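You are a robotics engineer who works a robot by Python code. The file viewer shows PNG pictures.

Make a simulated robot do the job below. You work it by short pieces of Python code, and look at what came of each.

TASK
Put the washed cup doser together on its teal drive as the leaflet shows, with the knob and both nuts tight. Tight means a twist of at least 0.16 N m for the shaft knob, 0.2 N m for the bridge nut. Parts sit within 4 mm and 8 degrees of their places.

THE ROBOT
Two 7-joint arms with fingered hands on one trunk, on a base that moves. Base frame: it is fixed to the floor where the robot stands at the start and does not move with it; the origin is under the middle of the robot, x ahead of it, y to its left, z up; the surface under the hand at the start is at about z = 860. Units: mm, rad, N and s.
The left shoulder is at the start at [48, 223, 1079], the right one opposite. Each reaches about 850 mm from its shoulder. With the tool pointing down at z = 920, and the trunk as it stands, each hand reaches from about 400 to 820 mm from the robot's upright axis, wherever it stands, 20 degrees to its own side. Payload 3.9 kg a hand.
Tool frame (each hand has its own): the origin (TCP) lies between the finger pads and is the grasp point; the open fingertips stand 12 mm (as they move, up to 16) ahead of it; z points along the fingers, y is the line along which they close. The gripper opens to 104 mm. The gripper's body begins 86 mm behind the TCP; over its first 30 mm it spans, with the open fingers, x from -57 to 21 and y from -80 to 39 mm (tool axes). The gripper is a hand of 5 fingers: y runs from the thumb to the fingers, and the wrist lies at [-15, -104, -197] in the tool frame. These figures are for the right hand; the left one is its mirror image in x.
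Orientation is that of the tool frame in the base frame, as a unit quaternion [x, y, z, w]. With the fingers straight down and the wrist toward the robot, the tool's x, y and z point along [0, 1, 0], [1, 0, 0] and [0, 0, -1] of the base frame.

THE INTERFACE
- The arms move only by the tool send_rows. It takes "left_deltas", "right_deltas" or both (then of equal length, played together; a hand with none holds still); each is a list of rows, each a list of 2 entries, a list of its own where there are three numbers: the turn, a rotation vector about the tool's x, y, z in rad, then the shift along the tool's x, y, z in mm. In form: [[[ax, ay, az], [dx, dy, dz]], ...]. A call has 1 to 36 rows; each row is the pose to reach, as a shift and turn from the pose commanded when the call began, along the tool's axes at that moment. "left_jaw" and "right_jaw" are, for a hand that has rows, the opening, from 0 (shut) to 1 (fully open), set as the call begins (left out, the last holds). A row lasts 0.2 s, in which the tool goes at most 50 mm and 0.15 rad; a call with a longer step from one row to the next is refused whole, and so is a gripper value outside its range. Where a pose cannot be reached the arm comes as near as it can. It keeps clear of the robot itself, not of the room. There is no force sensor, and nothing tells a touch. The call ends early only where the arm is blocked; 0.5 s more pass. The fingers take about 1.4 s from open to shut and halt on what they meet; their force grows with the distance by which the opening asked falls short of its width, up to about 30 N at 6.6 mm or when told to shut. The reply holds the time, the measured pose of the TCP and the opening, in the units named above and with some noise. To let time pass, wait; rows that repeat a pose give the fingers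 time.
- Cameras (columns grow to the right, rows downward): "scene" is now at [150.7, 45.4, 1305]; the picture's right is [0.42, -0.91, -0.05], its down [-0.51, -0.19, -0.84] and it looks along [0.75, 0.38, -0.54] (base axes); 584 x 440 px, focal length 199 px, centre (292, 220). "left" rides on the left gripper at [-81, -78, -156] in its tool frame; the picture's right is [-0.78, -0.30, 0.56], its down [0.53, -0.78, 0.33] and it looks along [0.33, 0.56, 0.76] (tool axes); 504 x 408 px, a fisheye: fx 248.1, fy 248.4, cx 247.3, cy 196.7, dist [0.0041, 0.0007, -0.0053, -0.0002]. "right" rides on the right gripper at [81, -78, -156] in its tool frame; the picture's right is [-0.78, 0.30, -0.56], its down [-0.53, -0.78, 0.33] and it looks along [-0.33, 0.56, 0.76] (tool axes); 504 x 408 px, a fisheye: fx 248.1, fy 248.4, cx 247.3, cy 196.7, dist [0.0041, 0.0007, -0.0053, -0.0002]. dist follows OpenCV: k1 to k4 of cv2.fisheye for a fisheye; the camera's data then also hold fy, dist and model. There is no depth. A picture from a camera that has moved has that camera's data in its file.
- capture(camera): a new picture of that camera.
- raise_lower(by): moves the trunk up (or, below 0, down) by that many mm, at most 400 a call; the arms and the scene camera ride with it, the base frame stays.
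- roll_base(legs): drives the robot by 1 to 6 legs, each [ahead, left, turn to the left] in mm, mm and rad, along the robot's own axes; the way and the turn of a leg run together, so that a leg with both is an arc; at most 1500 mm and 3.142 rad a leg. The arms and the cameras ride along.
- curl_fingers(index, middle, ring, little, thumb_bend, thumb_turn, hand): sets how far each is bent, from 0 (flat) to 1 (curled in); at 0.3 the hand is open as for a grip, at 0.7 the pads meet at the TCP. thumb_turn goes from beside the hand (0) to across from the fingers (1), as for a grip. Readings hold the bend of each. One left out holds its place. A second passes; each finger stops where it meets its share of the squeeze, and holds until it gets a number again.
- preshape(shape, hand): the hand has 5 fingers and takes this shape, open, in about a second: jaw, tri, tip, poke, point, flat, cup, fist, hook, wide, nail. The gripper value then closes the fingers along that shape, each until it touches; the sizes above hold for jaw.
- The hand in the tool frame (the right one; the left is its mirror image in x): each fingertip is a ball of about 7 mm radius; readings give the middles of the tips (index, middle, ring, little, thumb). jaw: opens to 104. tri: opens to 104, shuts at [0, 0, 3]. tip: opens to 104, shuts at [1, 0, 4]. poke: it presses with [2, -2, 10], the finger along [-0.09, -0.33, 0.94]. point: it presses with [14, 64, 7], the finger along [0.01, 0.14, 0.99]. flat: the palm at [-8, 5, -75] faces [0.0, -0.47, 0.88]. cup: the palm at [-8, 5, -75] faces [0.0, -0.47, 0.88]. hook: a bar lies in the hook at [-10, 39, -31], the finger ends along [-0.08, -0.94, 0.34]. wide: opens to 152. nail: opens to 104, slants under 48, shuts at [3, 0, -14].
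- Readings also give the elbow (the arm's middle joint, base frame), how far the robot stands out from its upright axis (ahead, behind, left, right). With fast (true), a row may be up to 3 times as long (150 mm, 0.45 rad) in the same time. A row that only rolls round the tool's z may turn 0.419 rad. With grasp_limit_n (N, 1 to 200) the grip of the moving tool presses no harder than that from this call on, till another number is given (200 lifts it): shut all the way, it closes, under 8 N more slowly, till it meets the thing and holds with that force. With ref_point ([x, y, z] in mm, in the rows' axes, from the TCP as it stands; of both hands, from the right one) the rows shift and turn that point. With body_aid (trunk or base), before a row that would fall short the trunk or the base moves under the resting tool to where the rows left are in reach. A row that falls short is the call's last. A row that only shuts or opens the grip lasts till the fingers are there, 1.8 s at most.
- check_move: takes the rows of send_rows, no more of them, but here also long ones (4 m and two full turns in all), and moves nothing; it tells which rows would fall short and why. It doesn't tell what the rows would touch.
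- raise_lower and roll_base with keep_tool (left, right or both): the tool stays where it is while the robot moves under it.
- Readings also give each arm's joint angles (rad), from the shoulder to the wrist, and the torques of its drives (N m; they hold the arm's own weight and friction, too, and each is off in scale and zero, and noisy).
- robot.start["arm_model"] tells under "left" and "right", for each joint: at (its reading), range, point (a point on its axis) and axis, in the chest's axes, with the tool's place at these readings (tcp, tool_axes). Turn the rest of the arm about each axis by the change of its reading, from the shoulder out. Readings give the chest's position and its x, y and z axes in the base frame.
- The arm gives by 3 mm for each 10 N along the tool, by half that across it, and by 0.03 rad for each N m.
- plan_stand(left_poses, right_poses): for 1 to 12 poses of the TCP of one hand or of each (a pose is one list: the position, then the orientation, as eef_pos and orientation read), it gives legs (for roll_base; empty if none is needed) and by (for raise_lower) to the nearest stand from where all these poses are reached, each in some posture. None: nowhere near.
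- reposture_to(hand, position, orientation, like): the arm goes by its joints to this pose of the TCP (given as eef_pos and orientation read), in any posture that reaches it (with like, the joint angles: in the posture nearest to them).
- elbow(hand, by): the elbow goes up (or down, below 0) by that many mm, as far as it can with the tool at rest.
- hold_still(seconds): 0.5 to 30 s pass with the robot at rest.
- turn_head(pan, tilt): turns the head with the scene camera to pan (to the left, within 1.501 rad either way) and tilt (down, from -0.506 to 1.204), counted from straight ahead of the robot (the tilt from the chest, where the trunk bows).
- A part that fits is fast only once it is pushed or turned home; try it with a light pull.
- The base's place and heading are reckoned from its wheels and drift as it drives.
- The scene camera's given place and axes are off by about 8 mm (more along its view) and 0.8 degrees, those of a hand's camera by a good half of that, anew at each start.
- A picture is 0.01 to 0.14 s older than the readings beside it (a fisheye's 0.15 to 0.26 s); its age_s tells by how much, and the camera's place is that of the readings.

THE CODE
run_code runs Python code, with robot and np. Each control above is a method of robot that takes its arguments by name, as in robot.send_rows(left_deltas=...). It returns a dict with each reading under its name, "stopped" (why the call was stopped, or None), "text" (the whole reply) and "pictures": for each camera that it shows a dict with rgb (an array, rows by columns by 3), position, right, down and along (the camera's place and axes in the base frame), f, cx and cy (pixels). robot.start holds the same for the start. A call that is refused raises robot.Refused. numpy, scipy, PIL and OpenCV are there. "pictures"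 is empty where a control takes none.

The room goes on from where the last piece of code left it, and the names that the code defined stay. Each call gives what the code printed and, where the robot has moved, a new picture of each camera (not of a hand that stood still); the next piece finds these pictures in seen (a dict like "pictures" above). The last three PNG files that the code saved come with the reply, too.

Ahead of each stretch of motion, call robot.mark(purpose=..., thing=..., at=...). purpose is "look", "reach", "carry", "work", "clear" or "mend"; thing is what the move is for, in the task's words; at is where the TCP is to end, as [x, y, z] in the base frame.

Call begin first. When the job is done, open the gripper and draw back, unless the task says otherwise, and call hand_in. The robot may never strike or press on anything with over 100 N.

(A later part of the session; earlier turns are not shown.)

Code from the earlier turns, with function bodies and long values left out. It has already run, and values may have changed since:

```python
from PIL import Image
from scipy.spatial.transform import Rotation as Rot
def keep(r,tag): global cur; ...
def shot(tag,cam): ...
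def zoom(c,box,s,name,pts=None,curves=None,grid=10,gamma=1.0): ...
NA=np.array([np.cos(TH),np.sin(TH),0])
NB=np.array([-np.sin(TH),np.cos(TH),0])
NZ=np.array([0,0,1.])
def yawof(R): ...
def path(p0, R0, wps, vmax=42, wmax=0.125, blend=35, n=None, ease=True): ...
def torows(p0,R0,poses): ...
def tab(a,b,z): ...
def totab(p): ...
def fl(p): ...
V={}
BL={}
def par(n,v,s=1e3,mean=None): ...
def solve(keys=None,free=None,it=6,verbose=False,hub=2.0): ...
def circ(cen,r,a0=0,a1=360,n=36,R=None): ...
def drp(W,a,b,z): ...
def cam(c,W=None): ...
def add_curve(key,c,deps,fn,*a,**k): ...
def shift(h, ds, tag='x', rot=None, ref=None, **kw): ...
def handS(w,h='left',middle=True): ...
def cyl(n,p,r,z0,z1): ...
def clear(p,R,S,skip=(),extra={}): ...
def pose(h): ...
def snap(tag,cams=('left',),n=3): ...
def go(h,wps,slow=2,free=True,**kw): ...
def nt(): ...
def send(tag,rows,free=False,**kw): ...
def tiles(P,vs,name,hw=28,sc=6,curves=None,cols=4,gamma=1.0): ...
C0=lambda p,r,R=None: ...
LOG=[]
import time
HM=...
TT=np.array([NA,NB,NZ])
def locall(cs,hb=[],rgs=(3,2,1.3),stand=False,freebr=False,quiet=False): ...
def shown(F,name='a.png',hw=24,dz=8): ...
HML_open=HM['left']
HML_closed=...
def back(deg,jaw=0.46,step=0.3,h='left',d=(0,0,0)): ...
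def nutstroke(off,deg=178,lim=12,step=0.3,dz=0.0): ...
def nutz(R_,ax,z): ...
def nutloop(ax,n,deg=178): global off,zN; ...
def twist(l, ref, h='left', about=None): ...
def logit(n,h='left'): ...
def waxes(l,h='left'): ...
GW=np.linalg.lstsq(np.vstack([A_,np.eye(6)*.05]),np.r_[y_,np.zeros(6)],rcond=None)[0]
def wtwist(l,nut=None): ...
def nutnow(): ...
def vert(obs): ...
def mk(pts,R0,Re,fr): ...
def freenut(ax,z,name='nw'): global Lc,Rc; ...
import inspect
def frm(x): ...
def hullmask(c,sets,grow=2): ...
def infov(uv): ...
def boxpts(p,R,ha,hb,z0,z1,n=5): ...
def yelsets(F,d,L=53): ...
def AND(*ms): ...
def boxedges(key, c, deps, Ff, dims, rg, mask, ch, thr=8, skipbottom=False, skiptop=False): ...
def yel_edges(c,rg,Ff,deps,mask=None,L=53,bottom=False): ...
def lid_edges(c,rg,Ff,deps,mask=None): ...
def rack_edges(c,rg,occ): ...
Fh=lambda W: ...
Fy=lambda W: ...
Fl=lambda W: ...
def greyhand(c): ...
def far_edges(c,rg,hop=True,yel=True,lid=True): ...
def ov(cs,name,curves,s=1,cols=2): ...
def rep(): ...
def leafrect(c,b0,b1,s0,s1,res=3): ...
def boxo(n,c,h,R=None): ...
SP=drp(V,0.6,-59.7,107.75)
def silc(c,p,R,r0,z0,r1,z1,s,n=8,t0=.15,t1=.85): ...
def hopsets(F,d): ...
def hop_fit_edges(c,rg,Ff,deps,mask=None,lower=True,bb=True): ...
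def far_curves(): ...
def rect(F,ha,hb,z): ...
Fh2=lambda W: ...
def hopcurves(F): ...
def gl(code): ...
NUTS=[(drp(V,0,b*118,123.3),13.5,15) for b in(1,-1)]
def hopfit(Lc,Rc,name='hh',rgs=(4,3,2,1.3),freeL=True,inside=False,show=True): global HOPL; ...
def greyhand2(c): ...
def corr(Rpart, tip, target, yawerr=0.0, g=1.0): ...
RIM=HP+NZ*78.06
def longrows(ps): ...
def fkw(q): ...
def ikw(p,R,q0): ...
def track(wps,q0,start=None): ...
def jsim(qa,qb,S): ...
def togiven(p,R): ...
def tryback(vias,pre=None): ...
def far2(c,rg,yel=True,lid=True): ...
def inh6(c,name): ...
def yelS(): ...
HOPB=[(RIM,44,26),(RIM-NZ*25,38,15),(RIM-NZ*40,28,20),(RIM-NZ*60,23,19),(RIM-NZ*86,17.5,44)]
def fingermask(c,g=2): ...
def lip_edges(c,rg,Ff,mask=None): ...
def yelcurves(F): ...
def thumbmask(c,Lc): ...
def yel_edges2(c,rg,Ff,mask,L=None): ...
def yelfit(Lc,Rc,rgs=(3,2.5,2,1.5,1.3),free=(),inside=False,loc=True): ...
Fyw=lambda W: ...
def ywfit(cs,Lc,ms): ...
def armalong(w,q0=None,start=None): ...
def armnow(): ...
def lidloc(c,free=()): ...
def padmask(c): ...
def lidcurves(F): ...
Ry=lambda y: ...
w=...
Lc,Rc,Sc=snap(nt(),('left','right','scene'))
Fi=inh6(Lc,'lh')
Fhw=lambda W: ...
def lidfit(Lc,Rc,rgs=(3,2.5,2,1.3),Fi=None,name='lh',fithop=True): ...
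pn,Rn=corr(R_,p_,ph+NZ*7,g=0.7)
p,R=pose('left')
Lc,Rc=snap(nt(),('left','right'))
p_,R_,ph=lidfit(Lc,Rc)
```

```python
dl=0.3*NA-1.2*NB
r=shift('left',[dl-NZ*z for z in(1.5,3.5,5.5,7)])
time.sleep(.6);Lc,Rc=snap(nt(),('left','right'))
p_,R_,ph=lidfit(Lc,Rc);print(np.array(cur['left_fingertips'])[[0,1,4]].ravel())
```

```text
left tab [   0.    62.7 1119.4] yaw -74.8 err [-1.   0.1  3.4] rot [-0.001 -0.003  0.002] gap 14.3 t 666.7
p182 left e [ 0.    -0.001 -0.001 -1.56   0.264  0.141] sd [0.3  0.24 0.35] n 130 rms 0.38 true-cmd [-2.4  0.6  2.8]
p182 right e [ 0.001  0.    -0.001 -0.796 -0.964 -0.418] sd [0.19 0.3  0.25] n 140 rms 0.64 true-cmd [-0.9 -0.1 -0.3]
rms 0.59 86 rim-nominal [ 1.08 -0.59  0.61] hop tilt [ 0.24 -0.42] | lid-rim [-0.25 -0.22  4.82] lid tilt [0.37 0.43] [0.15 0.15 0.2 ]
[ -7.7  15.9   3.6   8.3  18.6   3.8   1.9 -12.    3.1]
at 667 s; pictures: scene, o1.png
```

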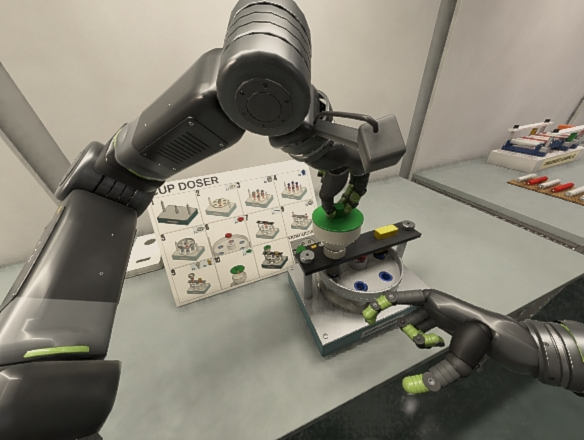

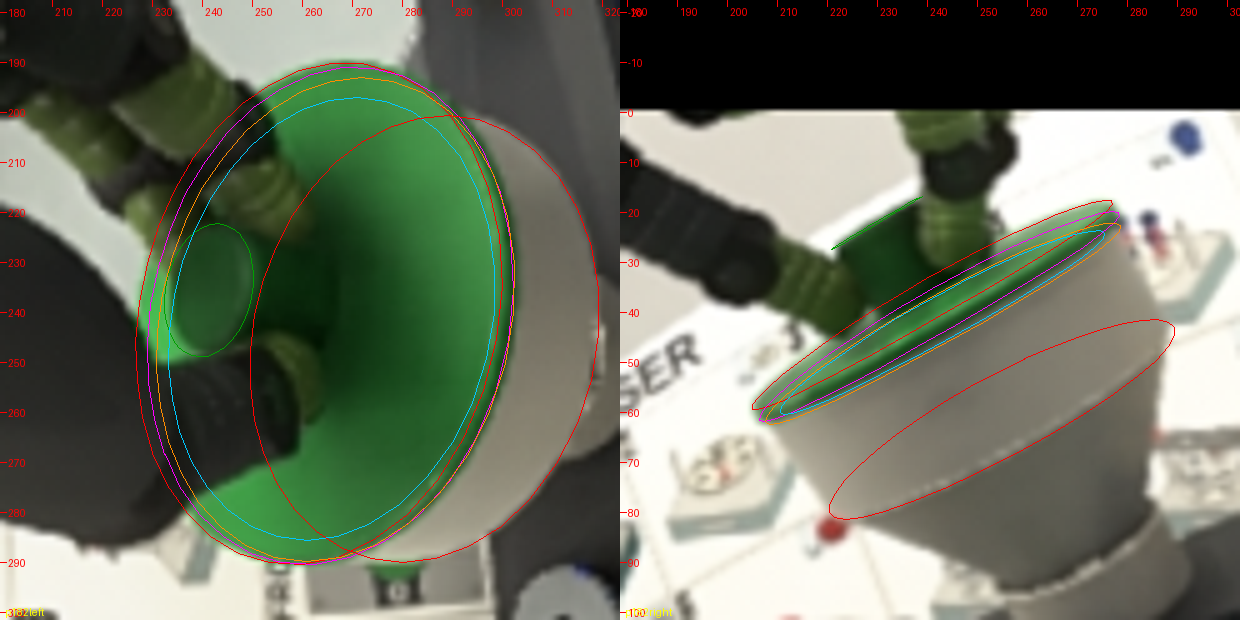

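```python
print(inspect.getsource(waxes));print(GW)
def tc(l):
    t=l['tips'][[0,1,4],:2];A=2*(t[1:]-t[0]);b=(t[1:]**2).sum(1)-(t[0]**2).sum();return np.linalg.solve(A,b)
for i,l in enumerate(LOG):
    x=tc(l) if l['gap']<30 else None;w_=wtwist(l,x)
    print(i,l['n'],'b%.0f'%totab(l['p'])[1],'y%.0f'%yawof(l['R']),w_[0][6:12],w_[2][:2],'gap',l['gap'],'tau',l['tau'][4:],'thx',l['tips'][4,0],'e',(l['R'].T@(l['p']-l['cmd'][0])).round(1)[:2],'rz %.3f'%Rot.from_matrix(l['R']@l['cmd'][1].T).as_rotvec()[2])
ax,lv,up=waxes(LOG[-2]);print(np.round(ax[4:],2),np.round(lv[4:]))
```

```text
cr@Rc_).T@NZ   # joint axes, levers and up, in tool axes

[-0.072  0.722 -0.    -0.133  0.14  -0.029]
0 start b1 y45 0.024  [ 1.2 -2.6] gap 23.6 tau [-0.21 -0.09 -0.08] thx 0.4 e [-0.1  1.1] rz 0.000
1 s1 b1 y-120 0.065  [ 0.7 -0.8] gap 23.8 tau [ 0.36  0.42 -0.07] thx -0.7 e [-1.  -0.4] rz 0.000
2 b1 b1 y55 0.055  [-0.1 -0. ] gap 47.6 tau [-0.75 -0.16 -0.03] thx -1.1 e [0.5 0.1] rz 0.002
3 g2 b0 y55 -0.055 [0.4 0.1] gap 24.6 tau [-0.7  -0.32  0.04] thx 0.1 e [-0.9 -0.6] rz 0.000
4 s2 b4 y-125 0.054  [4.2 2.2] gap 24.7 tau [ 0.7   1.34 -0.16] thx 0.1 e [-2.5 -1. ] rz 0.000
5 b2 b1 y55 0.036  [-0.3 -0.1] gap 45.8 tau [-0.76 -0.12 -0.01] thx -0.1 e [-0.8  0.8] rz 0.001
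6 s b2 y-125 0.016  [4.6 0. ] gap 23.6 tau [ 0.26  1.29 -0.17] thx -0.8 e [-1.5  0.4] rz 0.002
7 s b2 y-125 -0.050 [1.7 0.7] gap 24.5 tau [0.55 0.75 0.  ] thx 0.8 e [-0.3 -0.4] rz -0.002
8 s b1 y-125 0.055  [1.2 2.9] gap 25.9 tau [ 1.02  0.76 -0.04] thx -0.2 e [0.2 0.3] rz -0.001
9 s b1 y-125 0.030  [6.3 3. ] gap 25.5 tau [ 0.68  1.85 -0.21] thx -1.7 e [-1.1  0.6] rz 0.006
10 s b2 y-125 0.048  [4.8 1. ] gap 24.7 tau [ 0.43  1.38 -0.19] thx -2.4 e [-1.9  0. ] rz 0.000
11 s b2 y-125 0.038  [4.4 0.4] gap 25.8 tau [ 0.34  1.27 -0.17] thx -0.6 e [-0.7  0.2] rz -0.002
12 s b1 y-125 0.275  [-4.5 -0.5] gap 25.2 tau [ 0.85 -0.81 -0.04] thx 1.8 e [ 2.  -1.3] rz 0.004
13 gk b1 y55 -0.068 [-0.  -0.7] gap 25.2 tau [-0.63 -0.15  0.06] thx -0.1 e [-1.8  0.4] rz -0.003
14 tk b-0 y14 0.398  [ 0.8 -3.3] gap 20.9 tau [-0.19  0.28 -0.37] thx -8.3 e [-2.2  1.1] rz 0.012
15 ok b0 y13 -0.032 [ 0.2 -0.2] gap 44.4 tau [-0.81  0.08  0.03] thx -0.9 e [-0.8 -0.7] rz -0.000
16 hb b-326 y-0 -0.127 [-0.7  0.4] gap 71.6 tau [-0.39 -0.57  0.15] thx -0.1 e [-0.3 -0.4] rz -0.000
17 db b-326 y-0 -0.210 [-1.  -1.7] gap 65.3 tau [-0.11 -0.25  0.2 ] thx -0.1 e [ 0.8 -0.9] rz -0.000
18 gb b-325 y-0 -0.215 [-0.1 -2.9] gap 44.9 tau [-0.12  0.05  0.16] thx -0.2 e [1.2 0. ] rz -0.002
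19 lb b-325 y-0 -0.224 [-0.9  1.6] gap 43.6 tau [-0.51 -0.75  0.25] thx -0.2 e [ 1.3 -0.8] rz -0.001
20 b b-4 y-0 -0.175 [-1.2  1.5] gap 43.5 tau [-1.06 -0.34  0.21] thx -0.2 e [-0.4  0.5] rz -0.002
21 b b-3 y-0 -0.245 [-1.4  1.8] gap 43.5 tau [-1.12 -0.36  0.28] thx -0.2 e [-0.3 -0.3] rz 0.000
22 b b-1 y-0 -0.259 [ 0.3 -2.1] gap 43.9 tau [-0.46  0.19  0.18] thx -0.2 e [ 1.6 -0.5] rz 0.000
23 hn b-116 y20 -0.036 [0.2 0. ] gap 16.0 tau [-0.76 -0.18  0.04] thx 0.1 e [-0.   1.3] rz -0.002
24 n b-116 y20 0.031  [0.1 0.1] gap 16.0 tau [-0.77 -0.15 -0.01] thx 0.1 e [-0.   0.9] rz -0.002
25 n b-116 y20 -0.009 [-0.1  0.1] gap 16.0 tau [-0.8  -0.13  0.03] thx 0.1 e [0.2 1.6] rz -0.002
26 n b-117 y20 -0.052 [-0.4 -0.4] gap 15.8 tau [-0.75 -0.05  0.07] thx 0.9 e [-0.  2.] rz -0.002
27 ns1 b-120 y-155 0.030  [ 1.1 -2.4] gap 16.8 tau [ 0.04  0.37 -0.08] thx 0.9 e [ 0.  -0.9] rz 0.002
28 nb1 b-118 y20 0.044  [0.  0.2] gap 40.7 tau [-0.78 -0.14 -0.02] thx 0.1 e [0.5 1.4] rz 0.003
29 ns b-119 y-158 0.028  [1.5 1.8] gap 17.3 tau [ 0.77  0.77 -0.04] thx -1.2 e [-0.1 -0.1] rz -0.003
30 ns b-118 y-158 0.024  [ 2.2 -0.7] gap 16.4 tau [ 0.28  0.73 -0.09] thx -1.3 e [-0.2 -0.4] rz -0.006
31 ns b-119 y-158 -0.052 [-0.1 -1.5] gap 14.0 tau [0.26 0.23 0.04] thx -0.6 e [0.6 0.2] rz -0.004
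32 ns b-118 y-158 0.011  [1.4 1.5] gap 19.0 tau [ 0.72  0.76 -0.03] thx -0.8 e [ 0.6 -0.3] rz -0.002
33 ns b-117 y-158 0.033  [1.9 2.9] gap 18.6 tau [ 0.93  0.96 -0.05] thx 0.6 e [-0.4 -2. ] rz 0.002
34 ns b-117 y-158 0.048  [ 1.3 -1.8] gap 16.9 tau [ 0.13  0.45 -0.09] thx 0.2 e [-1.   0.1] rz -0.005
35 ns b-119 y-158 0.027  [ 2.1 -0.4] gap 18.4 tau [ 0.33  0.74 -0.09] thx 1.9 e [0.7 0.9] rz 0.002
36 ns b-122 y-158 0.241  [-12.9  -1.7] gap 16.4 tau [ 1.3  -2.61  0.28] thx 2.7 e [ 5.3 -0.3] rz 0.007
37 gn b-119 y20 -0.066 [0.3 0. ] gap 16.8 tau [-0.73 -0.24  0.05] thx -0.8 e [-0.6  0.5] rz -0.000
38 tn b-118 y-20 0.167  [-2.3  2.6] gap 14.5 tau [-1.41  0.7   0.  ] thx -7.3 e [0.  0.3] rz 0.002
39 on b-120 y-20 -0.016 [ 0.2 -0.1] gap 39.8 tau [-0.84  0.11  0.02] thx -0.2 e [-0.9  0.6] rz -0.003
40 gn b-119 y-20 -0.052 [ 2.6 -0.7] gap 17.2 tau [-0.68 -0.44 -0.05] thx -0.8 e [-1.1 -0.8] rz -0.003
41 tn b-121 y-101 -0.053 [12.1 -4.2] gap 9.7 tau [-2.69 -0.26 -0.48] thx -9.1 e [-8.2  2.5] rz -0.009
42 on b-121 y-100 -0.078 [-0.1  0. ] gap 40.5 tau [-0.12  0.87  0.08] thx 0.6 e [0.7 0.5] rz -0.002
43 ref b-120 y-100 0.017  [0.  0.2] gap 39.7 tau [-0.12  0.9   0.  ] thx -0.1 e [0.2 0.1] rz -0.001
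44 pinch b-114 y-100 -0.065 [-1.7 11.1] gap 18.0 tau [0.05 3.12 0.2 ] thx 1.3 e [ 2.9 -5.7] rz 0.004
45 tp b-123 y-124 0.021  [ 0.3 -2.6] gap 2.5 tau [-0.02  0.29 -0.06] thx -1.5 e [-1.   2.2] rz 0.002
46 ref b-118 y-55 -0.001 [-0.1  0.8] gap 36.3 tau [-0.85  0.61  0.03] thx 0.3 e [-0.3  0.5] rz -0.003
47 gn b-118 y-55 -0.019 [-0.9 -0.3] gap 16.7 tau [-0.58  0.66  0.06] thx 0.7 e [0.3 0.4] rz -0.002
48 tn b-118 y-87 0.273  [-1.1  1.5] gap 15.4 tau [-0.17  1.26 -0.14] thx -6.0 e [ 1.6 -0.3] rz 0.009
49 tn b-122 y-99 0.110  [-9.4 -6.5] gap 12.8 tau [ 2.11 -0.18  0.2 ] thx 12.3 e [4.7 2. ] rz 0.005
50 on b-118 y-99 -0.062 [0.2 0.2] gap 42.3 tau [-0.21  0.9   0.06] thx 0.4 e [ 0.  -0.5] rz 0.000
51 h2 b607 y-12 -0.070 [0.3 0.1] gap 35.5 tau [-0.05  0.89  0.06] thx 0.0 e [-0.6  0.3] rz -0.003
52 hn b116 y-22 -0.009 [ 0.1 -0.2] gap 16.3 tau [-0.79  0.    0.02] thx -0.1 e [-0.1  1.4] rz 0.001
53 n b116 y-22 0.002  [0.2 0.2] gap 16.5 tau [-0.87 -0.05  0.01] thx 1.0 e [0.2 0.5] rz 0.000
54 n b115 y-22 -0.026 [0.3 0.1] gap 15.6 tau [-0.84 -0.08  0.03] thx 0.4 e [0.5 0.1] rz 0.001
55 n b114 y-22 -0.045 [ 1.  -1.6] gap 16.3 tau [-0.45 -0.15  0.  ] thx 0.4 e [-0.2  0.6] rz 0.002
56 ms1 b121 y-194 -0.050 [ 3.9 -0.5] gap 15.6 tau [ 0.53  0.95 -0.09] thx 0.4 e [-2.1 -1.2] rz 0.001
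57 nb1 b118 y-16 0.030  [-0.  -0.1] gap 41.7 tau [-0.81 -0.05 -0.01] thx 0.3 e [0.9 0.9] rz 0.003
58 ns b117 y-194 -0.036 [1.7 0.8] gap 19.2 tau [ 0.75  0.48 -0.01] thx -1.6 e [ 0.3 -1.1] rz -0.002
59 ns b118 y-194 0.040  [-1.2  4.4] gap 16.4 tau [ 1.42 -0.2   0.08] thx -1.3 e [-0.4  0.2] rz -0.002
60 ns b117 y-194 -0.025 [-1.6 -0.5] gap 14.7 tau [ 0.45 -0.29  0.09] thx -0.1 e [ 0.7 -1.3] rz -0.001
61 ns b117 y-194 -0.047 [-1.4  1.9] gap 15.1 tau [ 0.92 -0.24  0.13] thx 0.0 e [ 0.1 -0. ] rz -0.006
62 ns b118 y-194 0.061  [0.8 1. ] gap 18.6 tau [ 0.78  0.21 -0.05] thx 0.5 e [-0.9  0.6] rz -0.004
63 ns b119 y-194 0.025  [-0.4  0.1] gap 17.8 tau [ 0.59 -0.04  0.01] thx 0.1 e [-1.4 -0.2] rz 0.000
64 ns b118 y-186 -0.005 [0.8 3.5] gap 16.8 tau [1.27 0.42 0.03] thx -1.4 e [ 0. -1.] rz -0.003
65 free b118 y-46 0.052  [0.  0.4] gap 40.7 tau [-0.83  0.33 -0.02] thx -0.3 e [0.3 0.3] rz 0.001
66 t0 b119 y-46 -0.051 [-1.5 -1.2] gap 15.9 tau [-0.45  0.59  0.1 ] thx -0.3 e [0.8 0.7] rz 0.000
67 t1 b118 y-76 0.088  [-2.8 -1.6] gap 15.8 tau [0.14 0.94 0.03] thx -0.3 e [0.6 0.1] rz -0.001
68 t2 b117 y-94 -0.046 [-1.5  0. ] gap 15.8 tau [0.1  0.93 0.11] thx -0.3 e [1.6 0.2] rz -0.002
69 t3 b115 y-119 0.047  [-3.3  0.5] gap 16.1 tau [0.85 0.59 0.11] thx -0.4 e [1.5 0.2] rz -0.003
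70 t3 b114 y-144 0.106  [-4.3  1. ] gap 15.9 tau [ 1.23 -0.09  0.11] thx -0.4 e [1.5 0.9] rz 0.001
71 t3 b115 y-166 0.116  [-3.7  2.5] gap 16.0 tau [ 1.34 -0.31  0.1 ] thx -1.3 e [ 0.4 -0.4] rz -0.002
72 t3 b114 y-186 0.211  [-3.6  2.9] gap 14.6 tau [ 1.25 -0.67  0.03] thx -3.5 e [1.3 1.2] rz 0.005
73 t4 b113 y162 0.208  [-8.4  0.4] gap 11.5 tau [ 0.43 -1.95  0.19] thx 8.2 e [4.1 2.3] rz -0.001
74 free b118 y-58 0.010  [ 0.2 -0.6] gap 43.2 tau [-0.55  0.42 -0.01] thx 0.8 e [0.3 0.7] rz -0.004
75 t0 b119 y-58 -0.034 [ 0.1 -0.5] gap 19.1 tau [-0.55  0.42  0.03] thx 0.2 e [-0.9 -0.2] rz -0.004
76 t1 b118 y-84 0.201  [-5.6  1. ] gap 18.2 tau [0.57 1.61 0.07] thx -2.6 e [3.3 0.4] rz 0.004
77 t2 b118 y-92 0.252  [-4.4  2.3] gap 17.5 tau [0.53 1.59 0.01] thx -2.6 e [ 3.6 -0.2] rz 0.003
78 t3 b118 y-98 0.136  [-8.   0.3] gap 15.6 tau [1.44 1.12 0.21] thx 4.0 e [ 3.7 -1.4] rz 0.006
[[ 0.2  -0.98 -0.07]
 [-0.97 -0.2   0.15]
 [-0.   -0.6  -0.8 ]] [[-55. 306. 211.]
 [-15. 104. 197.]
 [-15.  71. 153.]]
at 667 s; pictures: none, as the robot has not moved
```

```python
cyl('lidF',RIM,43.5,RIM[2],RIM[2]+5);cyl('lidFk',RIM,11,RIM[2],RIM[2]+24.5)
p0,R0=pose('left');pr,Rr=pose('right');PL=tab(-50,230,1185);PR=pr-85*NA-35*NB+20*NZ
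psL=[(p0+NZ*z,R0) for z in(2.5,4,5.5,12,28)]+path(p0+NZ*28,R0,[(p0+NZ*58+NB*10,R0),(PL,Ry(-65))],vmax=40)
n=len(psL);tt=np.clip((np.arange(n)-2)/(n-3),0,1);tt=tt*tt*(3-2*tt);psR=[(pr+(PR-pr)*t,Rr) for t in tt]
print(['%.0f'%clear(p,R,handS(32))[0] for p,R in psL]);print(['%.0f'%clear(p,R,handS(42,'right'))[0] for p,R in psR])
rows=dict(left_deltas=torows(p0,R0,psL),right_deltas=torows(pr,Rr,psR));ck=robot.check_move(**rows)['text'];print(ck.split('\n')[0][:300])
assert 'every row is in reach' in ck
robot.mark(purpose='clear',thing='green lid',at=fl(PL))
r=send('x',rows,free=True,left_jaw=0.55)
time.sleep(.6);Lc,Rc,Sc=snap(nt(),('left','right','scene'))
```

```text
['2', '3', '5', '11', '19', '30', '42', '50', '71', '92', '111', '119']
['36', '36', '36', '38', '44', '54', '67', '79', '92', '103', '111', '114']
every row is in reach
left tab [ -47.2  228.9 1184.4] yaw -65.2 err [ 2.8 -1.1 -0.6] rot [-0.003 -0.005 -0.004] gap 57.5 t 670.3
right tab [-250.9   41.6 1028.3] yaw -7.3 err [0.9 0.8 0.7] rot [-0.001 -0.001  0.001] gap 70.6 t 670.3
at 670 s; pictures: scene, right, left
```

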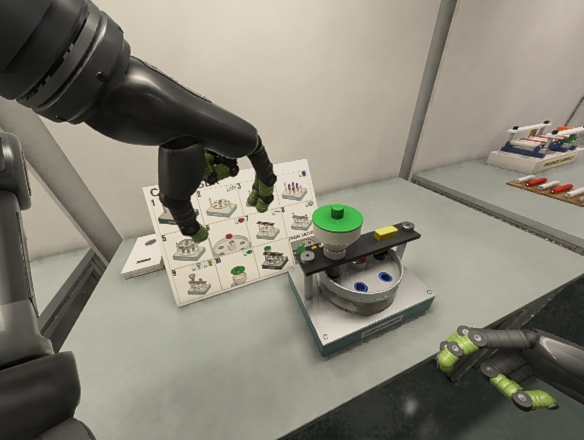

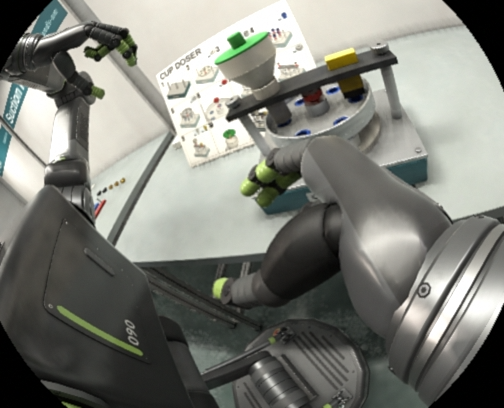

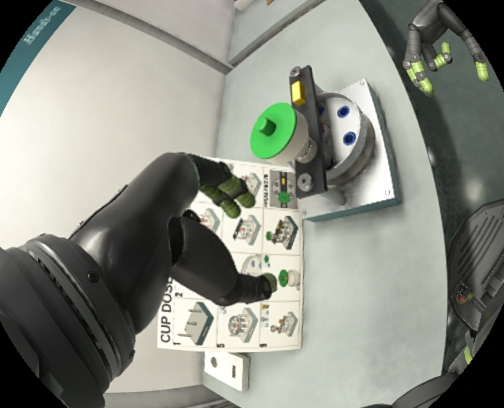

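```python
HM['left']=HML_open
locall([Lc,Rc],hb=NUTS+HOPB+[(RIM+NZ*5,45,10),(RIM+NZ*25,13,20)]+[(SP+NZ*18+NB*b,10,72) for b in(-14,0,14)])
par('lw',np.r_[RIM+NZ*4.5,0,0,0],[3,3,3,.05,.05,1e-5]);Flw=lambda W:frm(W['lw'])
for rg in(3,2,1.3):
    with np.errstate(all='ignore'):ks=lid_edges(Lc,rg,Flw,['lw'])+[k for k in lid_edges(Rc,rg,Flw,['lw']) if k[0] in('ln','lf')]
    solve(keys=ks,free=['lw'],it=3)
print('lid top - rim',(TT@(V['lw'][:3]-RIM)).round(1),np.degrees(V['lw'][3:5]).round(1))
ywfit([Lc,Rc],Lc,[None,None])
cv=lidcurves(Flw(V))[:2]+hopcurves((RIM,TT.T))[2:4]+yelcurves(Fyw(V))[:1]+[C0(t[0],12.5) for t in NUTS]
tiles(drp(V,0,0,115),[Rc,Lc],'o1.png',hw=108,sc=3,curves=cv,cols=2)
a=zoom(Sc,(275,190,445,365),4,None,grid=0);b=Image.fromarray(leafrect(shot('p167','left') if False else Lc,210,0,0,100,3));o=Image.new('RGB',(a.width+b.width,a.height));o.paste(a,(0,0));o.paste(b,(a.width,0));o.resize((o.width*95//100,o.height*95//100)).save('o2.png')
```

```text
p183 left e [ 0.001  0.    -0.001 -1.111  0.705 -0.743] sd [0.52 0.38 0.57] n 134 rms 0.62 true-cmd [ 0.7 -1.1 -1.5]
p183 right e [ 0.001  0.     0.002 -0.693 -0.755  0.26 ] sd [0.31 0.42 0.4 ] n 139 rms 0.99 true-cmd [ 0.   1.1 -0. ]
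lid top - rim [ 1.3 -0.8  6.3] [0.  1.1]
top-slot [-0.76 -0.17 18.7 ] [ 0.1 -5.5 -1.2] [0.29 0.18 0.24]
at 670 s; pictures: o1.png, o2.png
```

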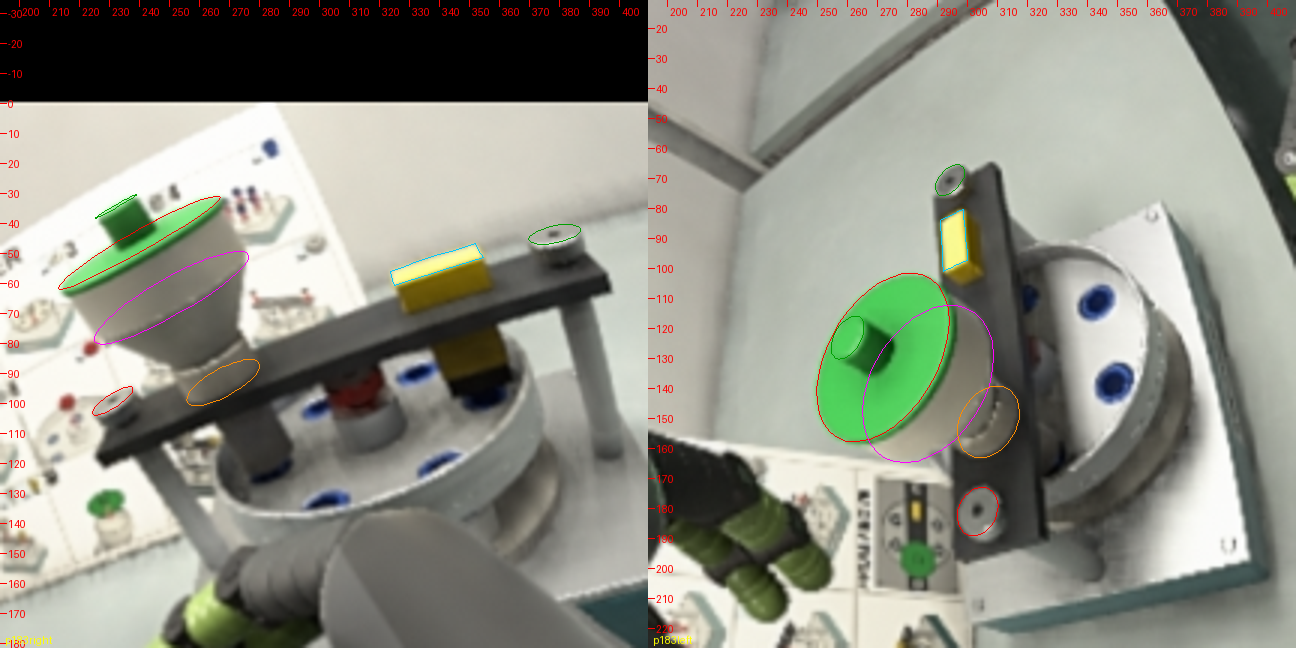

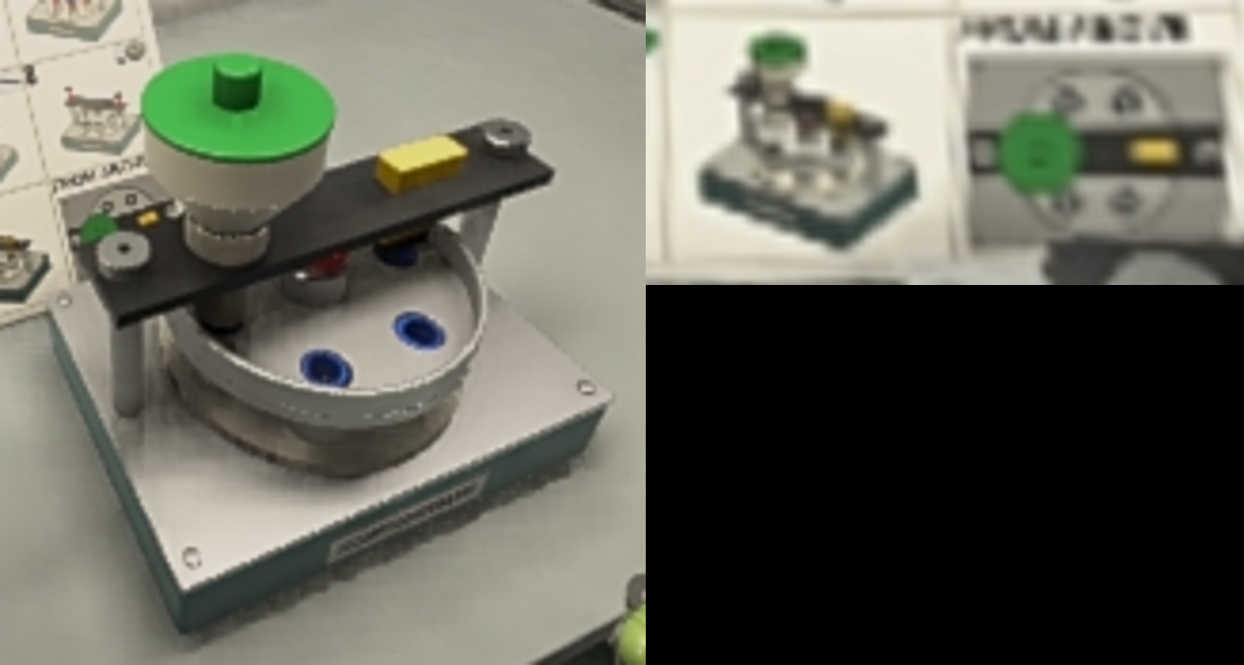

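Request:
hand_in()

```text
Handed in.
```

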